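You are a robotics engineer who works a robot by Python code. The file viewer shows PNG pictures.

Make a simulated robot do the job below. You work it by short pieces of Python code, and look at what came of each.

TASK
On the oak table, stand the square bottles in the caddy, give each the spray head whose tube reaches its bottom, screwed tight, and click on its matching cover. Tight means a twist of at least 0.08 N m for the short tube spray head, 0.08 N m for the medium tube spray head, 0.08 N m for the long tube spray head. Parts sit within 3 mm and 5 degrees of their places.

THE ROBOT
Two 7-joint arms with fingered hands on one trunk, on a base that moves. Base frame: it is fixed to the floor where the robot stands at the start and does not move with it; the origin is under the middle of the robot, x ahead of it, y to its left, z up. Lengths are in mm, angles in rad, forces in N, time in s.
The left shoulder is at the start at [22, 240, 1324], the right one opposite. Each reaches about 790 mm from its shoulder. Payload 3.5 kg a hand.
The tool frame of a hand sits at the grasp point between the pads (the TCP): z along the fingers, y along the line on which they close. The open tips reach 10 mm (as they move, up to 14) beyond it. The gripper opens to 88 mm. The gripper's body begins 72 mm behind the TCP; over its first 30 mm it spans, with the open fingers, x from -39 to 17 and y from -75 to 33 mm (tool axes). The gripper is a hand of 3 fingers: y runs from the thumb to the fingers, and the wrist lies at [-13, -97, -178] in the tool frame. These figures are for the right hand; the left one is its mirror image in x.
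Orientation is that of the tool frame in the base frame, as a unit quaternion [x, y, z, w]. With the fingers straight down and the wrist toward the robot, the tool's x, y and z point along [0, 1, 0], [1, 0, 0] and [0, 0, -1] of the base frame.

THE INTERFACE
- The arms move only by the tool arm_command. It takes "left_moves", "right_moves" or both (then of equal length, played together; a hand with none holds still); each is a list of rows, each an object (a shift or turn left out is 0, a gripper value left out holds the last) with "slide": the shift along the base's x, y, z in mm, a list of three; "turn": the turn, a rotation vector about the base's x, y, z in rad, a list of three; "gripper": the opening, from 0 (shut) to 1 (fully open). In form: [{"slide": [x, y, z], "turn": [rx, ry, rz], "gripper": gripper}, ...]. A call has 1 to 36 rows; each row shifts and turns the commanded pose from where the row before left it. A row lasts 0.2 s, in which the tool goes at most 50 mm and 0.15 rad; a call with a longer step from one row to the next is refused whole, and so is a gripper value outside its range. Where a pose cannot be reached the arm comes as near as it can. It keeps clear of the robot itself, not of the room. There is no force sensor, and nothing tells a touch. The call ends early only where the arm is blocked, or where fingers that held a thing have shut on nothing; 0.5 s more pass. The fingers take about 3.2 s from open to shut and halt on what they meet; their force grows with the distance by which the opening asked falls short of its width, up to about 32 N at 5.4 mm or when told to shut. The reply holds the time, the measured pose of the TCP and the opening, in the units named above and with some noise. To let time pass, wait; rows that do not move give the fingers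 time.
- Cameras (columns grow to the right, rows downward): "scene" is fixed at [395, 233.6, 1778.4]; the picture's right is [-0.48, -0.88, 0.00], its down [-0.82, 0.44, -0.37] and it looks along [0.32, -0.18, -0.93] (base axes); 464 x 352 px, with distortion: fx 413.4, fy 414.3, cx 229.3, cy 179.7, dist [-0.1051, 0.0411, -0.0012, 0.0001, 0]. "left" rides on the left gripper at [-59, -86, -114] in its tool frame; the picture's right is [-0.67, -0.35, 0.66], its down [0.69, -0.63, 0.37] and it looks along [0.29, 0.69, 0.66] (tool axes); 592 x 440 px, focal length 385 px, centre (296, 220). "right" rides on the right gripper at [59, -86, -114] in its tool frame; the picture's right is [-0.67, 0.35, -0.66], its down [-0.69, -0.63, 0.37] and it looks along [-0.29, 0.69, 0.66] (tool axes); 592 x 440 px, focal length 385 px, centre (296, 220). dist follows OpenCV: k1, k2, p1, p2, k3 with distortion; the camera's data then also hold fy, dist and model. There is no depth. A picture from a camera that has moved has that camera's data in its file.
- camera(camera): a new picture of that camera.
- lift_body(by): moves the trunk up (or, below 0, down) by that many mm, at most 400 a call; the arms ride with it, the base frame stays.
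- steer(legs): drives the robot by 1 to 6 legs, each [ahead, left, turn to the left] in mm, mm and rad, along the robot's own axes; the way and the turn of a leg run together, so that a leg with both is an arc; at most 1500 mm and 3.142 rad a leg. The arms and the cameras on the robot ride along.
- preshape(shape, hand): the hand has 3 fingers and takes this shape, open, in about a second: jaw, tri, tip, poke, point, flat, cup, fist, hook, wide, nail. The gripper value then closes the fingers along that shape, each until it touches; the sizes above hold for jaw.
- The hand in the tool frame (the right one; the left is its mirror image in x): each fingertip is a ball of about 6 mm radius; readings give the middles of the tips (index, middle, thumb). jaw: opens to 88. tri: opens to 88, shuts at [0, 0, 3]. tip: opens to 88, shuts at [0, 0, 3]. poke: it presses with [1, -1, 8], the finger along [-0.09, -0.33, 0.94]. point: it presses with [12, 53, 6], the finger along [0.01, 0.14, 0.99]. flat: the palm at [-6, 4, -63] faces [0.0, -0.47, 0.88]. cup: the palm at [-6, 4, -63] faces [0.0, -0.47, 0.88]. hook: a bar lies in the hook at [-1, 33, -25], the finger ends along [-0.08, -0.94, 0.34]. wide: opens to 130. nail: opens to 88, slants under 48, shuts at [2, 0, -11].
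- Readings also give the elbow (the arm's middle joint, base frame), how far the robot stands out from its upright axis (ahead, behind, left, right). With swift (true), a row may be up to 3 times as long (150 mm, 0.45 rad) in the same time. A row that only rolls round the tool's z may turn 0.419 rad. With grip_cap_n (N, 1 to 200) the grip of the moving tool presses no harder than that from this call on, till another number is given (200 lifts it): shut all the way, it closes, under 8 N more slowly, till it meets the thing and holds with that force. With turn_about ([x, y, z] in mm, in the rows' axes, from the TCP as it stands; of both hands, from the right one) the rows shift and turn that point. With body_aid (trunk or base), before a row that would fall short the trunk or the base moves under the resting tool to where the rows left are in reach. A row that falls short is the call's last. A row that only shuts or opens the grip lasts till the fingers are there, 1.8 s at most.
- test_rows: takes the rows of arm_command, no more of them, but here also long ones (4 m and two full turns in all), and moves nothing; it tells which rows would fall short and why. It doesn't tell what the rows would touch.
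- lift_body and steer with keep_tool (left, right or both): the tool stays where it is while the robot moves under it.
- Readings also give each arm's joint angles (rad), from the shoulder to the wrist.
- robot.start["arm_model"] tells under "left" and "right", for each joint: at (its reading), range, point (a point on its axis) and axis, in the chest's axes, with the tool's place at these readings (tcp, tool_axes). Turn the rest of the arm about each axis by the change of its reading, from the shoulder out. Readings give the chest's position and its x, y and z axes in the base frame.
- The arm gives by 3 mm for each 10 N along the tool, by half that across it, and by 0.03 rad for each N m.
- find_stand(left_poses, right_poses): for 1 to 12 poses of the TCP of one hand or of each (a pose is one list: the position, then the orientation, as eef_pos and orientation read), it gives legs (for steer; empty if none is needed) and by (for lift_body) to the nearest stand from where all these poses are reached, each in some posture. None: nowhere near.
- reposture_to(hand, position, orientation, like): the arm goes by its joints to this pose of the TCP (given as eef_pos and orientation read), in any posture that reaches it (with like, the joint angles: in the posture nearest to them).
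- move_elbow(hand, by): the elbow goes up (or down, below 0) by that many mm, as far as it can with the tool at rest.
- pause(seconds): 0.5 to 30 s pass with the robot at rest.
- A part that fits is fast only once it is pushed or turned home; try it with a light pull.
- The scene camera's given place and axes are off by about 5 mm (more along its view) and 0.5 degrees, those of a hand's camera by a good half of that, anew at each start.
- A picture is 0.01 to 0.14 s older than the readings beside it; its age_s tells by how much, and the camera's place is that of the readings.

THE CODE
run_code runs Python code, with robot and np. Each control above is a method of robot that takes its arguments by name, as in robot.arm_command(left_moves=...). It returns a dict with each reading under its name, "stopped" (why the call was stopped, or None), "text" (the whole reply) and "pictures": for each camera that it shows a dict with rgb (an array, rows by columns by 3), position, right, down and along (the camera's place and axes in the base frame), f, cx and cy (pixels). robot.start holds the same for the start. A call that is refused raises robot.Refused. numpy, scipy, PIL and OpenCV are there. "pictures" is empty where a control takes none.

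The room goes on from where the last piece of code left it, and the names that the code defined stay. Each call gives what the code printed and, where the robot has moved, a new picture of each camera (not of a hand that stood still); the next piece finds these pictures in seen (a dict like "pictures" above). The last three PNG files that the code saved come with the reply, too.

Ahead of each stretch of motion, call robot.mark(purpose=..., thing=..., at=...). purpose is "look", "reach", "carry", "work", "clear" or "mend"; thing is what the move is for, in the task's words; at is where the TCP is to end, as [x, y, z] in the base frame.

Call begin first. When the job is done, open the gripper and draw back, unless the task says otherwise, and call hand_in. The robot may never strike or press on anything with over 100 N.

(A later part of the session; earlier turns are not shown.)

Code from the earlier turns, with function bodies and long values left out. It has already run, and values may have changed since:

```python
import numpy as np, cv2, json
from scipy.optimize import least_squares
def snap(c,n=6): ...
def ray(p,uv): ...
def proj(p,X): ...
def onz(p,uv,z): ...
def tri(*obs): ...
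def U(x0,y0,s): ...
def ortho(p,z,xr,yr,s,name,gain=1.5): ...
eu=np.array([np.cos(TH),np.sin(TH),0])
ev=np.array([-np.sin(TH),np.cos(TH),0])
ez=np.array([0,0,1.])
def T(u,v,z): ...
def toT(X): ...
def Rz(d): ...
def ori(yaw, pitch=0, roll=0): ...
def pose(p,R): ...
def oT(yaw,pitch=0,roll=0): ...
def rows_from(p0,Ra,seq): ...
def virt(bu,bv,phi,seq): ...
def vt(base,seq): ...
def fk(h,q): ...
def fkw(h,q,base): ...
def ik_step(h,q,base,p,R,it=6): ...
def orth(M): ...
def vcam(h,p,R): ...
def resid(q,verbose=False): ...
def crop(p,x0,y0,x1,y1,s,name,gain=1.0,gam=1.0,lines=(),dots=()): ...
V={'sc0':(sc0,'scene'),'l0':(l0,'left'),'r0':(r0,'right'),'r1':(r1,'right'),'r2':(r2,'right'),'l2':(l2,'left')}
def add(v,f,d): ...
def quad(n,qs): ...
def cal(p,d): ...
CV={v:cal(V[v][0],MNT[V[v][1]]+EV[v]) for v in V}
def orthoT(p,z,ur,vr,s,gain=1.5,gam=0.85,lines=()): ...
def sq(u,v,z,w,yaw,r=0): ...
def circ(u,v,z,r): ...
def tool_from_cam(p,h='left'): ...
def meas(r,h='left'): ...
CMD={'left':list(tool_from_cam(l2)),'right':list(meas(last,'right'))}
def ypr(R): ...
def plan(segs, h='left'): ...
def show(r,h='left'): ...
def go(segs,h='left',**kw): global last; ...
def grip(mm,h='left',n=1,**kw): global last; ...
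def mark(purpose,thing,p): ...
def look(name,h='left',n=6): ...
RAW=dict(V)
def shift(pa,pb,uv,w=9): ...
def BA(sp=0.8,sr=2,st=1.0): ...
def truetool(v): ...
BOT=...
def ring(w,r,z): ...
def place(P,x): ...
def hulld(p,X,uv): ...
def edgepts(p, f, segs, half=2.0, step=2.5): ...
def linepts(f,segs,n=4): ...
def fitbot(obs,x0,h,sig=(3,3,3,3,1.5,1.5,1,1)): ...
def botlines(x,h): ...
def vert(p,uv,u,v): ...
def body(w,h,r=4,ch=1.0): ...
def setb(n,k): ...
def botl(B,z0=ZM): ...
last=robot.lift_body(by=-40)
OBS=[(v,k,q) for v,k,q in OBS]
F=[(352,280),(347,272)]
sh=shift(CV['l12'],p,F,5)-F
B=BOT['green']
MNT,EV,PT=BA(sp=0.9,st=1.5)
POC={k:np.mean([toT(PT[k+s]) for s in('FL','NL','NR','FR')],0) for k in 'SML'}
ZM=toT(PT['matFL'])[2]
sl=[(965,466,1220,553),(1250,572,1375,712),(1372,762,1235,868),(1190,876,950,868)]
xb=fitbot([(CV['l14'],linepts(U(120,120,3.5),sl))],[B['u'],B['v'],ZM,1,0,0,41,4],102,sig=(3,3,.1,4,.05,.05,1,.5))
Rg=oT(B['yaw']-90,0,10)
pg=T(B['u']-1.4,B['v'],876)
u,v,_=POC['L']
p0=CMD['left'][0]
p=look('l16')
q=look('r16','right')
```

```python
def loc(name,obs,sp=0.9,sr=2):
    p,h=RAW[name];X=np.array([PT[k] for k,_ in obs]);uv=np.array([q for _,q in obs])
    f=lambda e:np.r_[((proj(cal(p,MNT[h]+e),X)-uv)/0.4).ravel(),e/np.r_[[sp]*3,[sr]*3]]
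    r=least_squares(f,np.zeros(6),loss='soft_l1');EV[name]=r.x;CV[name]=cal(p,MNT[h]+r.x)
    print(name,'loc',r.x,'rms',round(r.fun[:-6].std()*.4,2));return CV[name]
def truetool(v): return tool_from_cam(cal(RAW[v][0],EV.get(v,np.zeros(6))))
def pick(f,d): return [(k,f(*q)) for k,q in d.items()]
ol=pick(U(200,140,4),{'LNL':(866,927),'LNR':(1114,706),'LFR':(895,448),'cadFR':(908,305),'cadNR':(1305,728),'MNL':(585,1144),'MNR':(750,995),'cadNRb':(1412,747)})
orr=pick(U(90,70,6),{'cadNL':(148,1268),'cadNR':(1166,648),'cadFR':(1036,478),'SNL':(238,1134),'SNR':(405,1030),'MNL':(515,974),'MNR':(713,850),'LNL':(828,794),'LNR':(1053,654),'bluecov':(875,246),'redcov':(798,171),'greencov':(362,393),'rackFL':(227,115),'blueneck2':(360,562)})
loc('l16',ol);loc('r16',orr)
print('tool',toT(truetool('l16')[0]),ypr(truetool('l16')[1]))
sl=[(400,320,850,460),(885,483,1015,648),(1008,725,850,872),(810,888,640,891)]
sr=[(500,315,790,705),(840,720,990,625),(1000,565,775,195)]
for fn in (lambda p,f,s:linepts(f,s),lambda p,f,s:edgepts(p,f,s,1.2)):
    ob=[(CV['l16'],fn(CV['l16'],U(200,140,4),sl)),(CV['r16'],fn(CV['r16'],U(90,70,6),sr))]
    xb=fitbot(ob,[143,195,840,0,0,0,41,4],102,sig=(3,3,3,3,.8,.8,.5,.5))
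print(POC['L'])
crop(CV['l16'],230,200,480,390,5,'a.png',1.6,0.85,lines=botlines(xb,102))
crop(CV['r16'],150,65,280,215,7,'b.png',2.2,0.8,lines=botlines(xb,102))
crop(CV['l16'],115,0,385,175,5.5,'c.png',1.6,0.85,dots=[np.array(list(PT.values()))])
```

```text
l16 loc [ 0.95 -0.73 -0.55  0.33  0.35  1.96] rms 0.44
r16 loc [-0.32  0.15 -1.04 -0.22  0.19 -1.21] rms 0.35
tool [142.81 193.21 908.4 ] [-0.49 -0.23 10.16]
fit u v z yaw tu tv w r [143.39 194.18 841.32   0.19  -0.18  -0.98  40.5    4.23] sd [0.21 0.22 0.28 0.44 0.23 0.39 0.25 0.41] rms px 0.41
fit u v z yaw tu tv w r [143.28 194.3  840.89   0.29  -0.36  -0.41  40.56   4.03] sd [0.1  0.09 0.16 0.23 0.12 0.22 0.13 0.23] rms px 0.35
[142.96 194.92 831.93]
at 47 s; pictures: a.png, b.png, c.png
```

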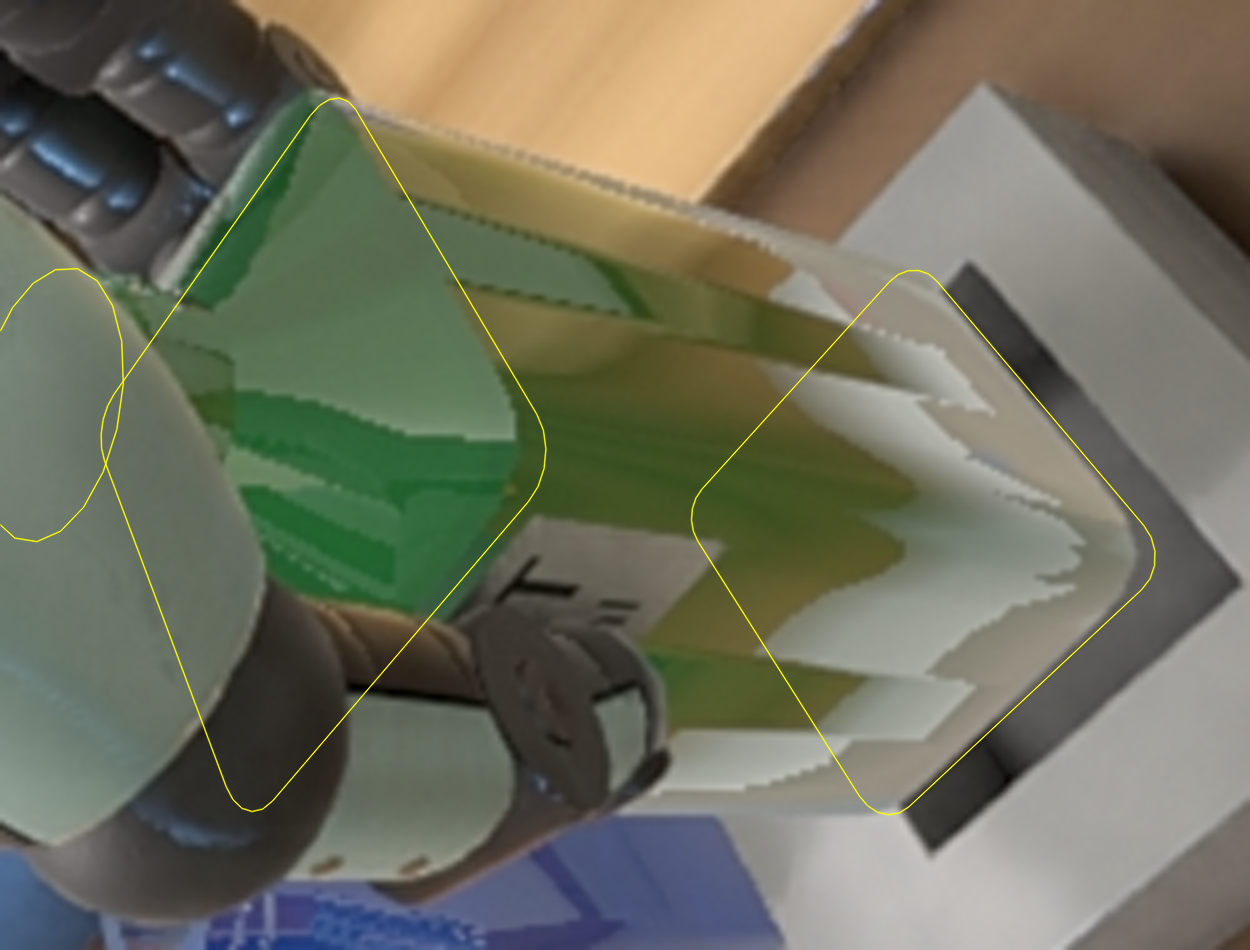

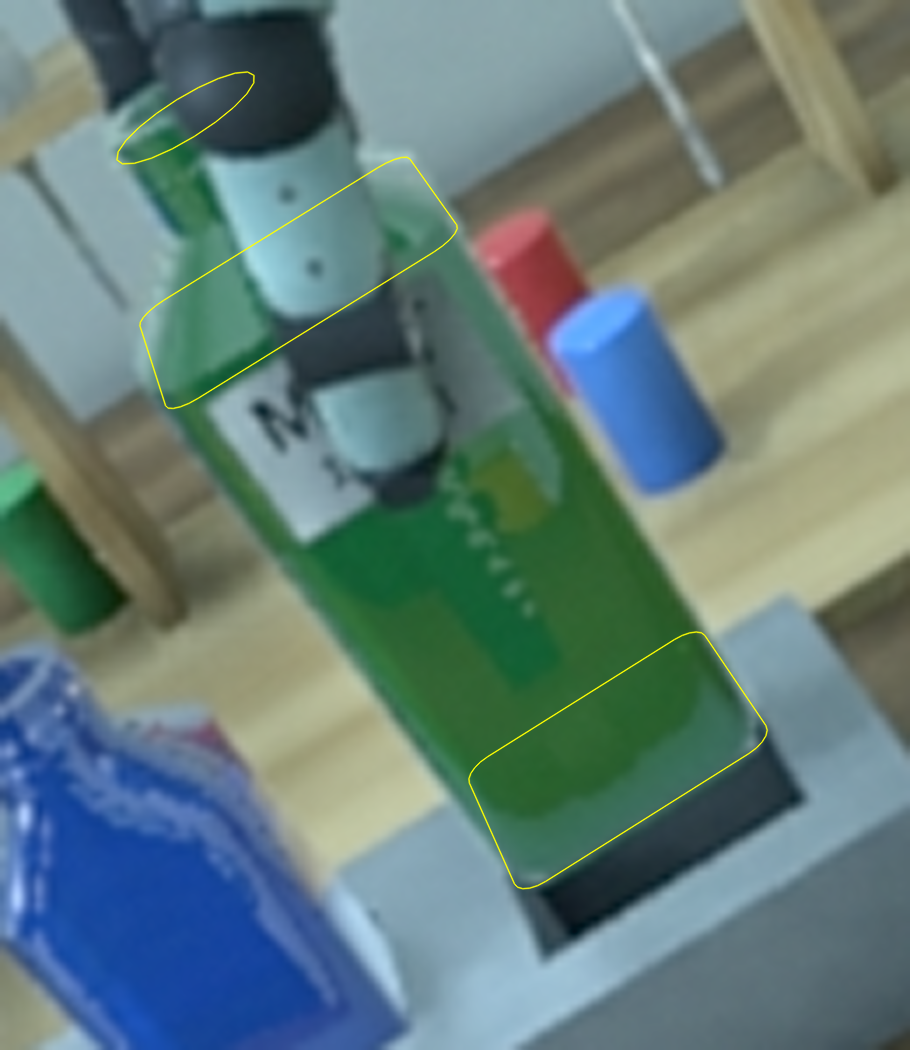

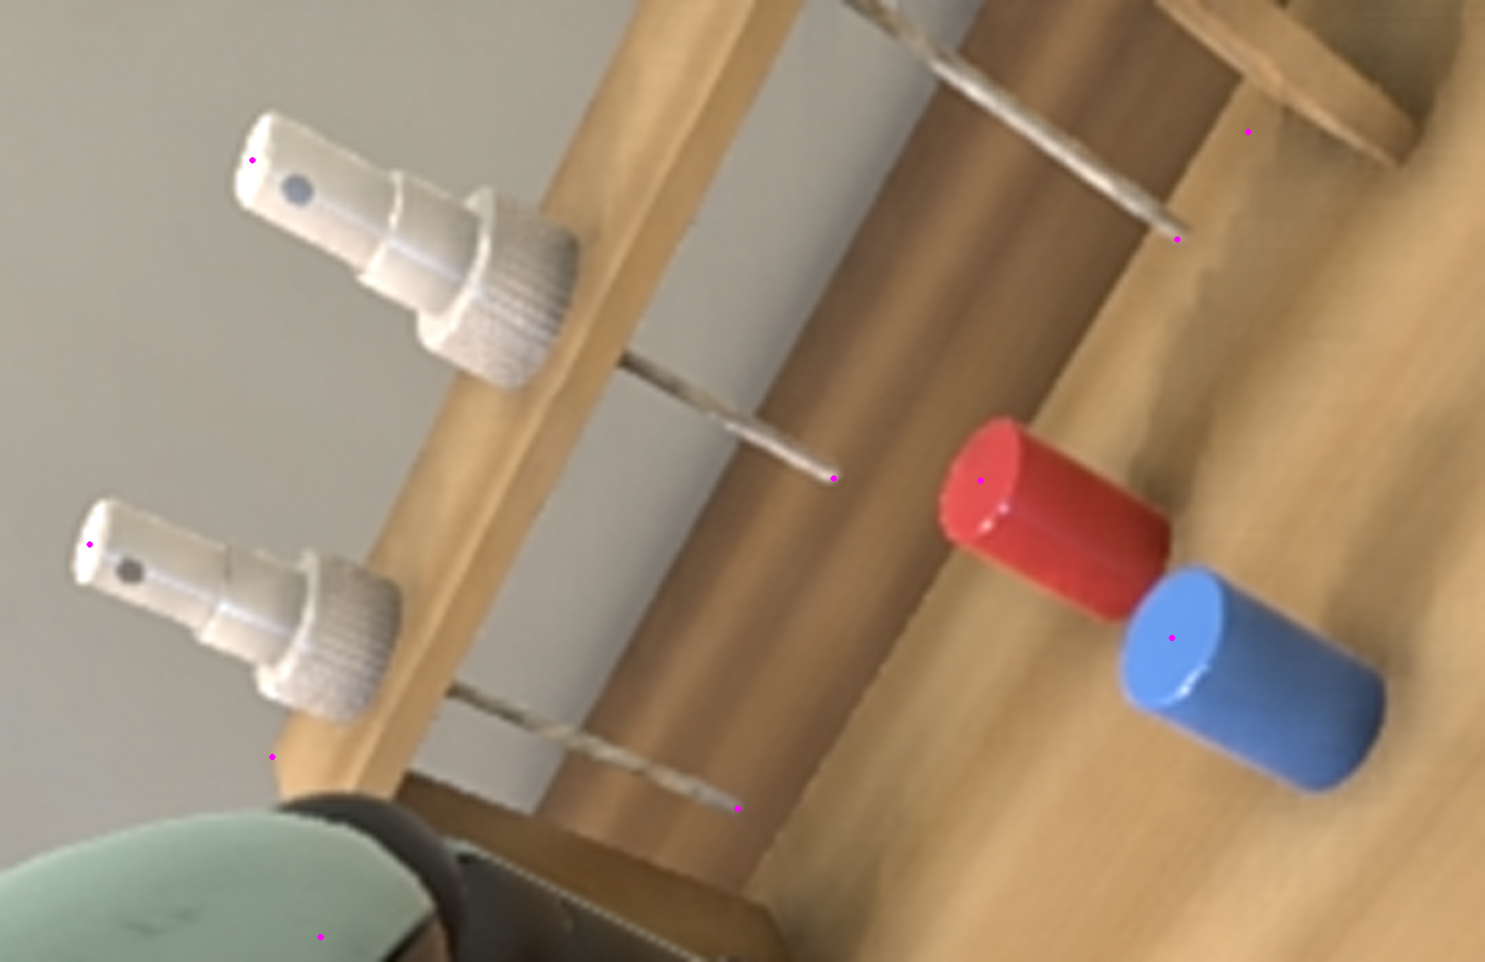

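```python
CMD['left']=list(truetool('l16'))
go([dict(p=CMD['left'][0]-0.35*eu+0.65*ev-14*ez,R=Rz(-0.5)@CMD['left'][1],n=4)])
p=look('l17',n=3);F=[(337,314),(372,310)];sh=shift(CV['l16'],p,F,4)-F;print('shift in hand px',sh)
assert np.abs(sh[0]).max()<1.5 and toT(last['left_eef_pos'])[2]<896.3
go([dict(p=CMD['left'][0]-19.3*ez,n=4)])
p=look('l18',n=3);q=look('r18','right');print(shift(CV['l16'],p,F,4)-F)
crop(q,90,70,310,290,4,'b.png',2.2,0.8)
def headlines(u,v,z,prof=((0,12.8),(15,12.8),(15,7.5),(26,7.5),(26,6.5),(43.5,6.5))): return [circ(u,v,z+h,r) for h,r in prof]
ZR=toT(PT['rackFL'])[2];print(ZR,[toT(PT[k]) for k in('h1','h2','h3','t1','t2','t3','redcov','bluecov','greencov')])
L=sum([headlines(*toT(PT[k])[:2],ZR) for k in('h1','h2')],[])+sum([headlines(*toT(PT[k])[:2],ZM,((0,9.6),(33,9.6))) for k in('redcov','bluecov')],[])
crop(CV['l16'],115,0,385,175,5.5,'c.png',1.6,0.85,lines=L)
```

```text
t 48.2 stopped None | T [142.44 193.93 894.6 ] ypr [-0.83 -0.34 10.28] | cmd [142.46 193.86 894.4 ] [-0.99 -0.23 10.16] | w 34.1
  tips [[-4.3, 24.2, 3.2], [9.5, 23.0, 3.6], [0.3, -25.1, 2.2]] q [0.241, 0.15, -0.216, 1.787, 0.372, -2.316, 1.85] elbow [-38.27 442.5  994.  ] chest [162.7, 113.9, 1282.0]
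shift in hand px [[ 0.17 -0.11]
 [-1.18  0.5 ]]
t 49.3 stopped None | T [142.53 193.89 874.3 ] ypr [-0.83 -0.34 10.28] | cmd [142.46 193.86 875.1 ] [-0.99 -0.23 10.16] | w 34.1
  tips [[-4.3, 24.2, 3.2], [9.5, 23.0, 3.6], [0.3, -25.1, 2.2]] q [0.232, 0.171, -0.248, 1.737, 0.349, -2.244, 1.862] elbow [-31.01 446.15 995.1 ] chest [162.7, 114.0, 1282.0]
[[ 0.23 -0.23]
 [-1.14  0.53]]
908.2520273687703 [array([380.66, 237.03, 951.65]), array([380.18, 176.94, 951.74]), array([380.01, 117.15, 951.78]), array([383.15, 237.13, 837.22]), array([380.89, 177.17, 854.17]), array([379.31, 117.73, 823.86]), array([362.36, 162.99, 841.14]), array([295.64, 158.18, 840.96]), array([393.78, 281.71, 841.02])]
at 49 s; pictures: scene, left, b.png, c.png
```

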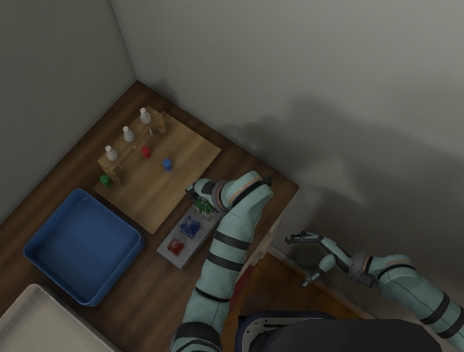

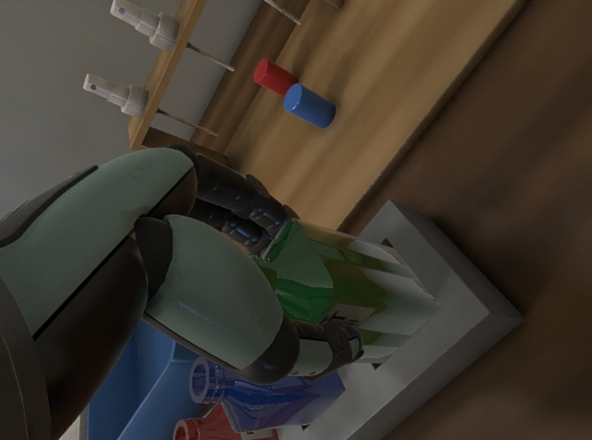

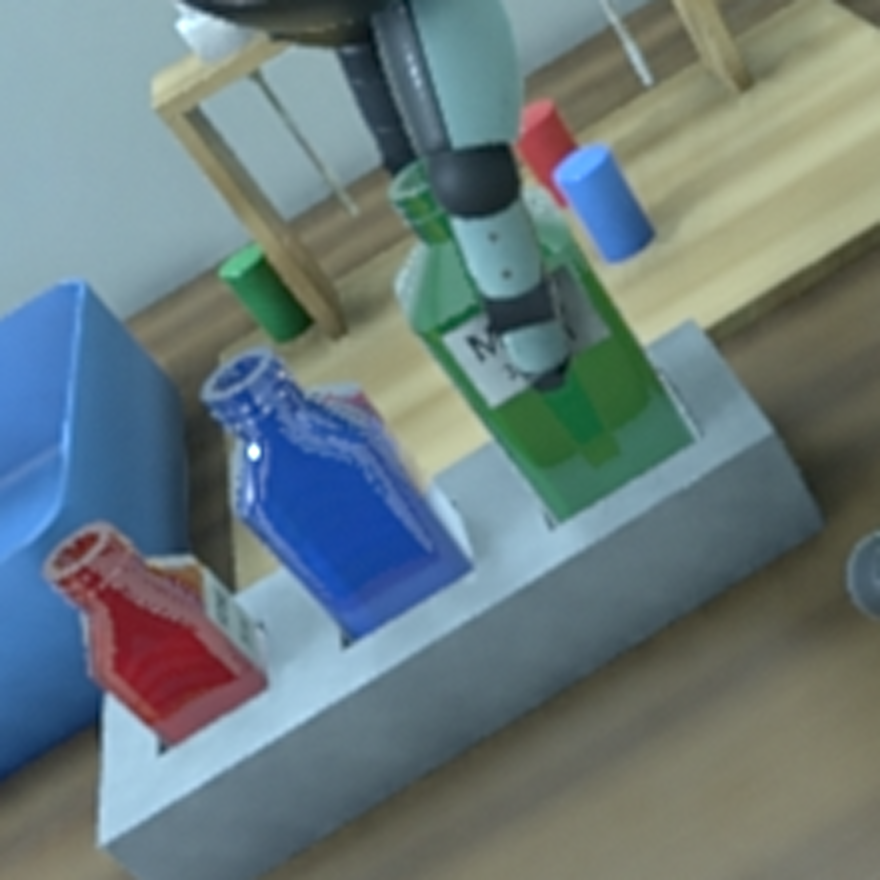

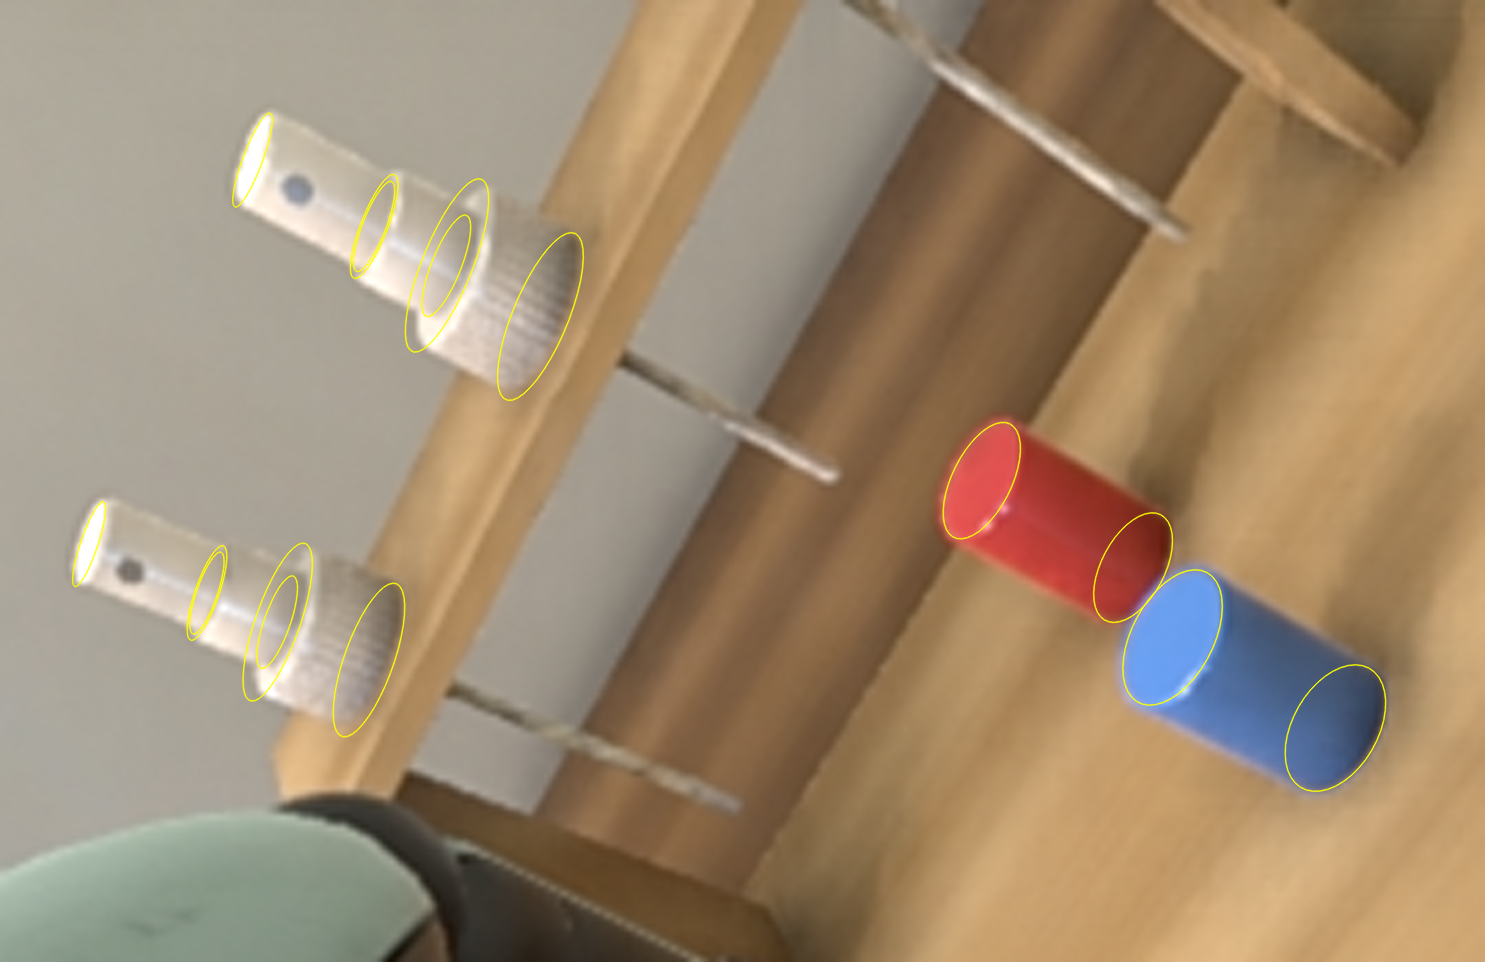

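```python
HP=((0,11.8),(14,11.8),(14,7.7),(25.5,7.7),(25.5,6.6),(43.5,6.6))
p0=CMD['left'][0]
mark('clear','green square bottle',p0+[0,0,94])
grip(55)
AX=np.array([1.8,0,0]);Rg=oT(-65)
hu,hv,_=toT(PT['h2']);pg=T(hu+0.2,hv,919.5)-Rg@AX
mark('reach','short tube spray head',pg)
go([dict(p=np.r_[p0[:2],970],n=7),dict(p=np.r_[pg[:2],970],R=Rg,n=13,ov=3,g=42),dict(p=np.r_[pg[:2],940],n=4,ov=2)])
p=look('l19');q=look('r19','right')
L=headlines(hu,hv,ZR,HP)
crop(p,150,120,592,440,3.5,'a.png',1.5,0.9,lines=L,dots=[np.array(list(PT.values()))])
crop(q,110,0,270,130,7,'b.png',2.2,0.8,lines=L)
print(toT(tool_from_cam(RAW['l19'][0])[0]))
```

```text
t 50.5 stopped None | T [142.31 193.88 874.4 ] ypr [-0.83 -0.34 10.28] | cmd [142.46 193.86 875.1 ] [-0.99 -0.23 10.16] | w 54.3
  tips [[-4.7, 32.7, 3.3], [9.3, 32.6, 2.2], [0.2, -34.7, 3.1]] q [0.232, 0.171, -0.248, 1.737, 0.349, -2.244, 1.861] elbow [-31.01 446.15 995.1 ] chest [162.6, 114.0, 1282.0]
t 54.6 stopped None | T [379.9  176.58 939.7 ] ypr [-64.99   0.3    0.11] | cmd [378.75 176.18 940.  ] [-65.  -0.   0.] | w 41.7
  tips [[-4.9, 26.9, 2.6], [8.3, 27.0, 3.8], [0.4, -28.3, 2.7]] q [0.557, 0.731, 0.003, 1.061, 1.248, -1.269, -0.04] elbow [ 132.84  462.38 1109.2 ] chest [163.8, 115.7, 1281.5]
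[380.23 177.68 939.45]
at 55 s; pictures: scene, left, a.png, b.png
```

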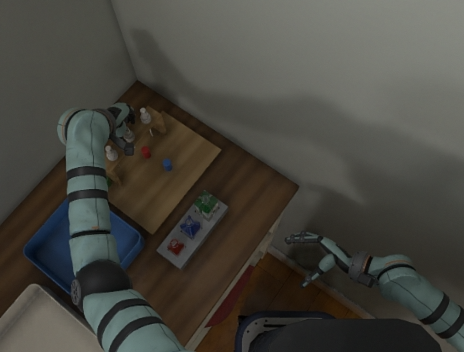

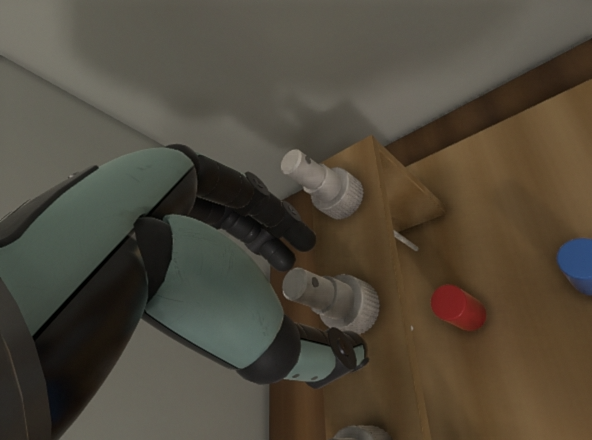

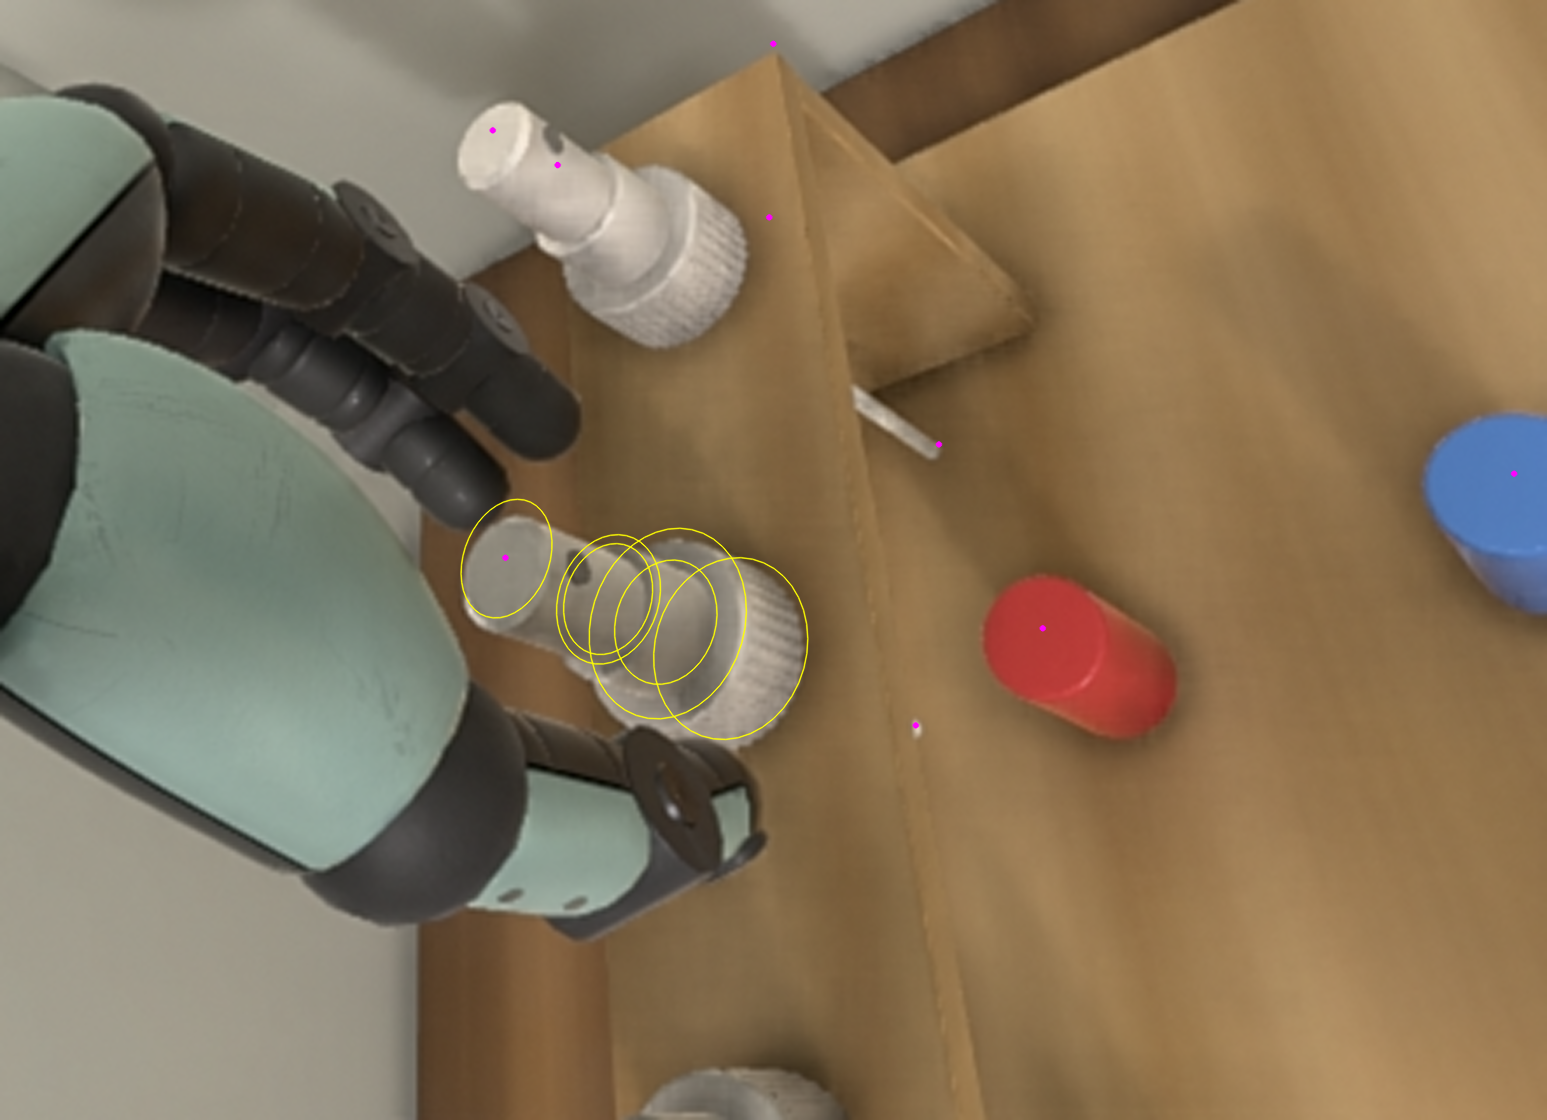

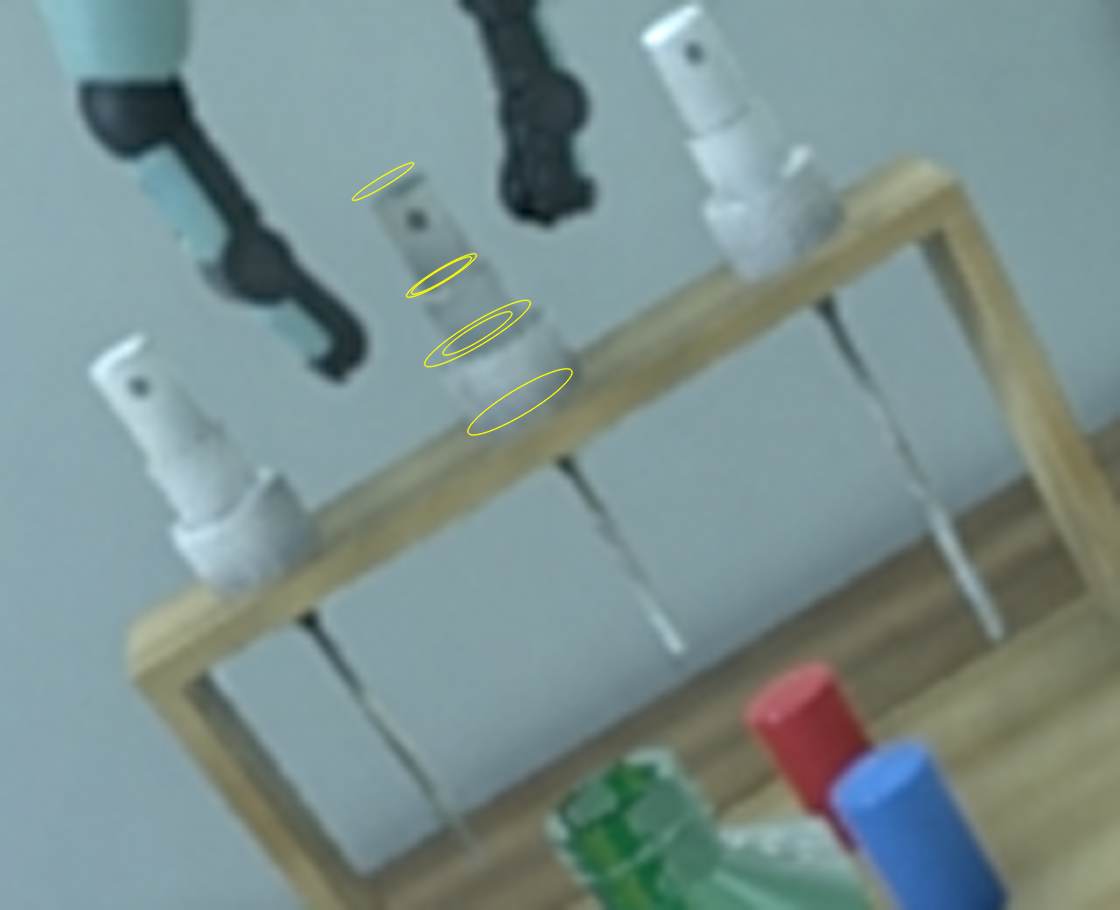

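```python
V['l19']=RAW['l19'];V['l16']=RAW['l16'];V['r16']=RAW['r16']
for k,q in ol: OBS.append(('l16',k,q))
for k,q in orr: OBS.append(('r16',k,q))
add('l16',U(115,0,5.5),{'h2':(254,160),'h1':(90,541),'t2':(838,478),'t1':(741,807),'t3':(1187,238),'redcov':(979,479),'bluecov':(1171,637),'rackFL':(270,755)})
add('l16',U(200,140,4),{'redneck2':(143,1163)});add('r16',U(90,70,6),{'redneck2':(116,828)})
add('l19',U(150,120,3.5),{'h2':(504,574),'h3':(493,146),'t3':(937,455),'redcov':(1044,636),'rackNR':(776,53)})
MNT,EV,PT=BA(sp=0.9,st=1.5)
CV.update({v:cal(V[v][0],MNT[V[v][1]]+EV[v]) for v in V})
POC={k:np.mean([toT(PT[k+s]) for s in('FL','NL','NR','FR')],0) for k in 'SML'};print(POC,MNT,EV['l19'])
for k in('h1','h2','h3','t1','t2','t3','redneck2','blueneck2','rackFL','matFL','redcov','bluecov','greencov'): print(k,toT(PT[k]))
pt,Rt=truetool('l19');print(toT(pt),ypr(Rt),'head top in tool',Rt.T@(PT['h2']-pt))
for v,z in((310.8,882),(255.5,898),(195,914)):
    seq=[(pt+[0,0,60],Rt),(T(144,v,1000),oT(0)),(T(144,v,1000),oT(60)),(T(144,v,z),oT(60))]+[(T(144,v,z),oT(60-15*i)) for i in range(1,30)]
    print(v,robot.test_rows(left_moves=rows_from(pt,Rt,seq))['text'].split('\n')[0][:330])
```

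```text
rms 0.2949682668539995 max 1.2445113784858535 tips [-0.7   1.05 -0.82  0.11]
mount sd [0.48 0.44 0.75 1.41 1.27 1.41 0.79 0.82 0.9  1.35 1.4  1.36]
{'S': array([143.57, 310.99, 831.85]), 'M': array([143.11, 256.08, 831.97]), 'L': array([142.85, 195.15, 832.08])} {'scene': array([ 1.05, -0.6 ,  2.92, -3.41,  0.12,  6.26]), 'left': array([-1.32,  0.5 , -2.01, -0.16, -3.  ,  1.18]), 'right': array([-3.57, -2.17, -0.21,  0.59,  3.1 , -2.73])} [-0.25 -1.15 -0.23  1.01 -0.3  -0.07]
h1 [380.79 237.35 951.67]
h2 [380.66 177.34 951.69]
h3 [380.41 117.44 951.64]
t1 [383.54 237.45 836.92]
t2 [380.98 177.42 854.01]
t3 [380.02 117.66 822.99]
redneck2 [145.69 311.67 878.99]
blueneck2 [142.98 255.55 895.78]
rackFL [403.17 268.98 908.41]
matFL [416.1  316.35 808.17]
redcov [362.19 163.23 841.35]
bluecov [295.52 158.48 841.08]
greencov [393.52 282.37 841.21]
[379.88 176.65 940.26] [-65.07   0.14   0.  ] head top in tool [  1.    -0.27 -11.43]
310.8 left hand would fall short: row 3, 4 (row 3: the arm would meet the robot's body; short by 0.0 mm and 0.384 rad; another posture of the arm reaches the last pose; with body_aid the robot looks for a place from which the rows are in reach)
255.5 left hand would fall short: row 3, 4, 33 (row 3: the arm would meet the robot's body; short by 0.0 mm and 0.471 rad; another posture of the arm reaches the last pose; with body_aid the robot looks for a place from which the rows are in reach)
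195 left hand would fall short: row 3, 4, 31, 32, 33 (row 3: the arm would meet the robot's body; short by 0.0 mm and 0.454 rad; another posture of the arm reaches the last pose; with body_aid the robot looks for a place from which the rows are in reach)
at 55 s; pictures: scene
```

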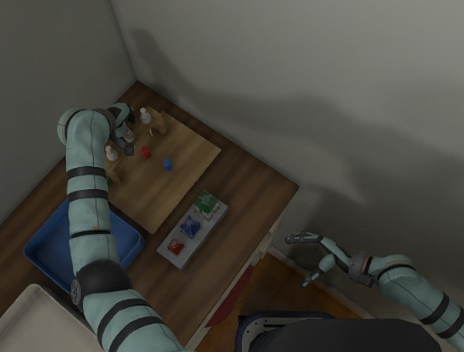

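```python
ZR=908.3;ZM=808.1
CMD['left']=[pt,Rt]
hu,hv,_=toT(PT['h2']);pg=T(hu,hv,919.5)-Rg@AX
go([dict(p=pg,R=Rg,n=4,g=36)])
grip(0,grip_cap_n=12)
p=look('l20');q=look('r20','right')
L=headlines(hu,hv,ZR,HP)
crop(p,200,120,480,400,4.5,'a.png',1.6,0.85)
crop(q,130,0,250,110,8,'b.png',2.2,0.8)
```

```text
t 55.9 stopped None | T [378.62 177.85 918.4 ] ypr [-64.99  -0.46   0.09] | cmd [379.03 176.58 919.5 ] [-65.   0.   0.] | w 36.0
  tips [[-5.8, 23.8, 2.7], [9.3, 23.8, 2.0], [-0.2, -25.2, 1.9]] q [0.559, 0.709, -0.003, 1.005, 1.232, -1.222, -0.089] elbow [ 128.89  458.94 1106.2 ] chest [163.7, 115.7, 1281.5]
t 57.5 stopped None | T [378.71 177.81 918.6 ] ypr [-64.99  -0.46   0.09] | cmd [379.03 176.58 919.5 ] [-65.   0.   0.] | w 17.5
  tips [[-4.5, 11.5, 3.2], [9.3, 13.9, 3.1], [0.1, -16.4, 1.6]] q [0.559, 0.709, -0.003, 1.005, 1.232, -1.222, -0.089] elbow [ 128.89  458.94 1106.2 ] chest [163.8, 115.6, 1281.5]
at 57 s; pictures: scene, left, a.png, b.png
```

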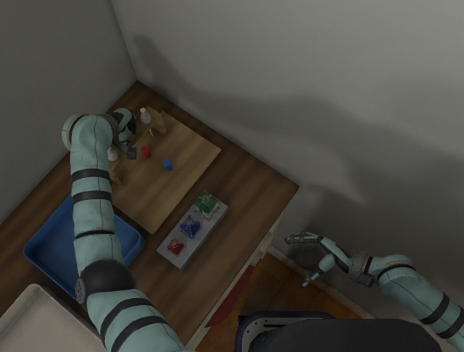

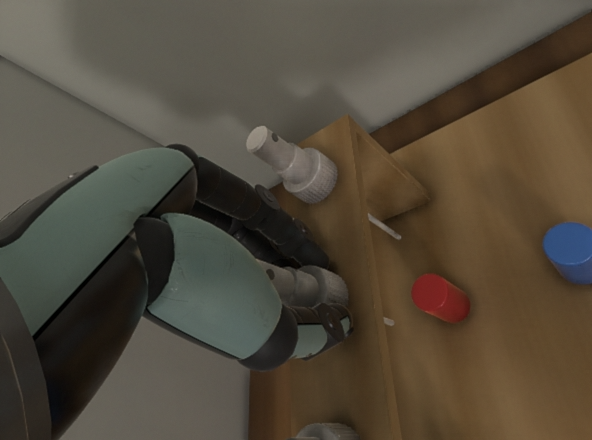

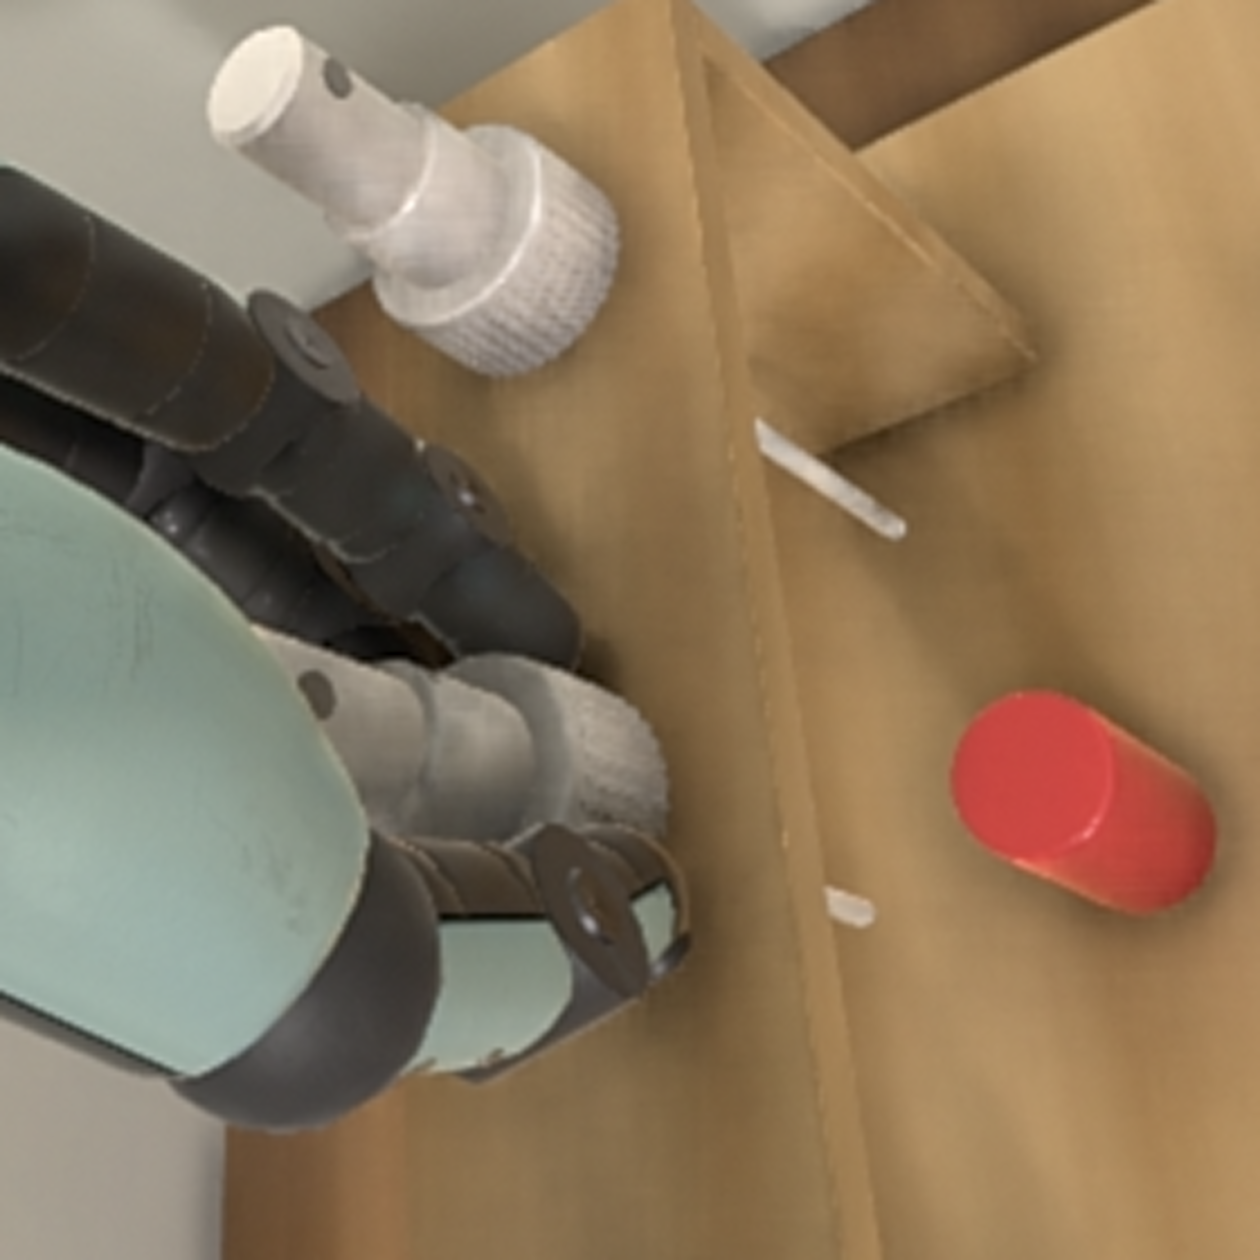

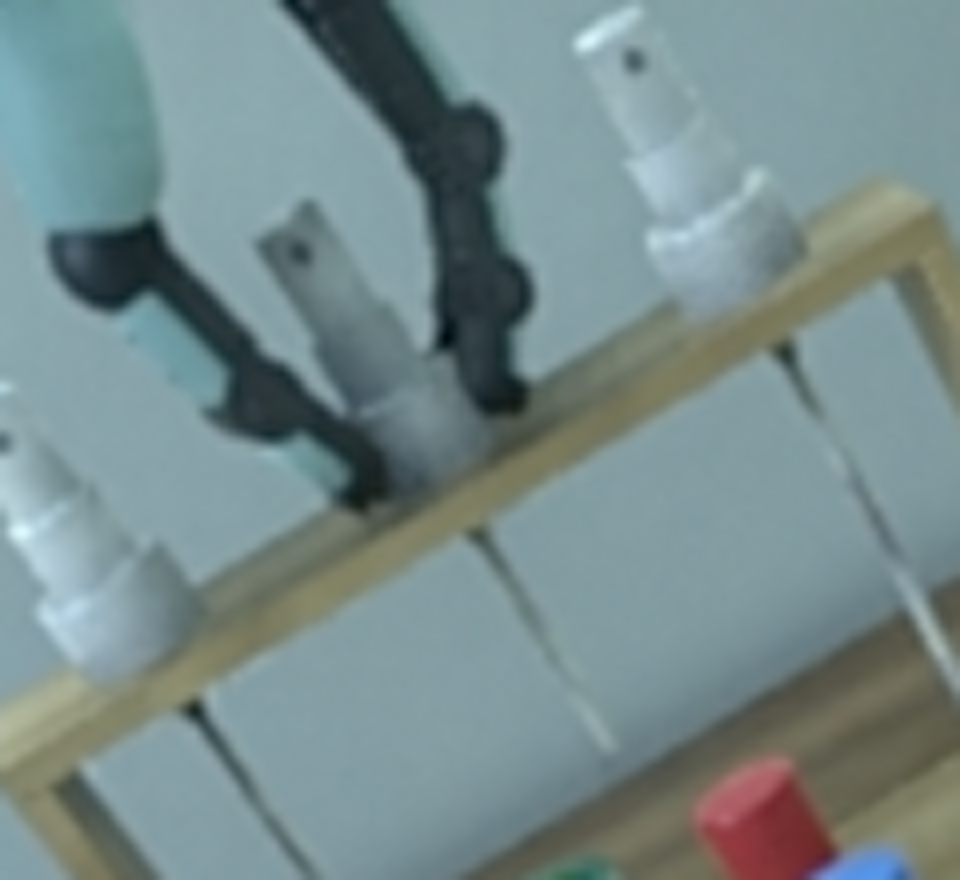

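```python
p0=CMD['left'][0];Rn=oT(20);pn=T(144.3,311.2,954)-Rn@np.array([3.5,-1,0])
mark('carry','short tube spray head',np.r_[pn[:2],881])
go([dict(p=p0+[0,0,70],n=6),dict(p=np.r_[pn[:2],p0[2]+70],R=Rn,n=17,ov=1),dict(p=pn,n=5,ov=4)])
p=look('l21');q=look('r21','right')
crop(p,200,140,592,440,4,'a.png',1.6,0.85,dots=[np.array(list(PT.values()))])
crop(q,0,70,310,300,5,'b.png',2.2,0.8,dots=[np.array(list(PT.values()))])
```

```text
t 62.5 stopped None | T [144.65 306.48 952.9 ] ypr [19.93 -0.19  0.17] | cmd [146.44 308.25 954.  ] [20. -0. -0.] | w 17.5
  tips [[-4.5, 11.5, 3.2], [9.0, 14.4, 3.3], [0.2, -16.4, 1.5]] q [0.021, 0.143, -0.014, 2.239, 0.6, -2.691, 2.196] elbow [-66.94 503.5  984.5 ] chest [161.6, 114.7, 1281.1]
at 62 s; pictures: scene, left, a.png, b.png
```

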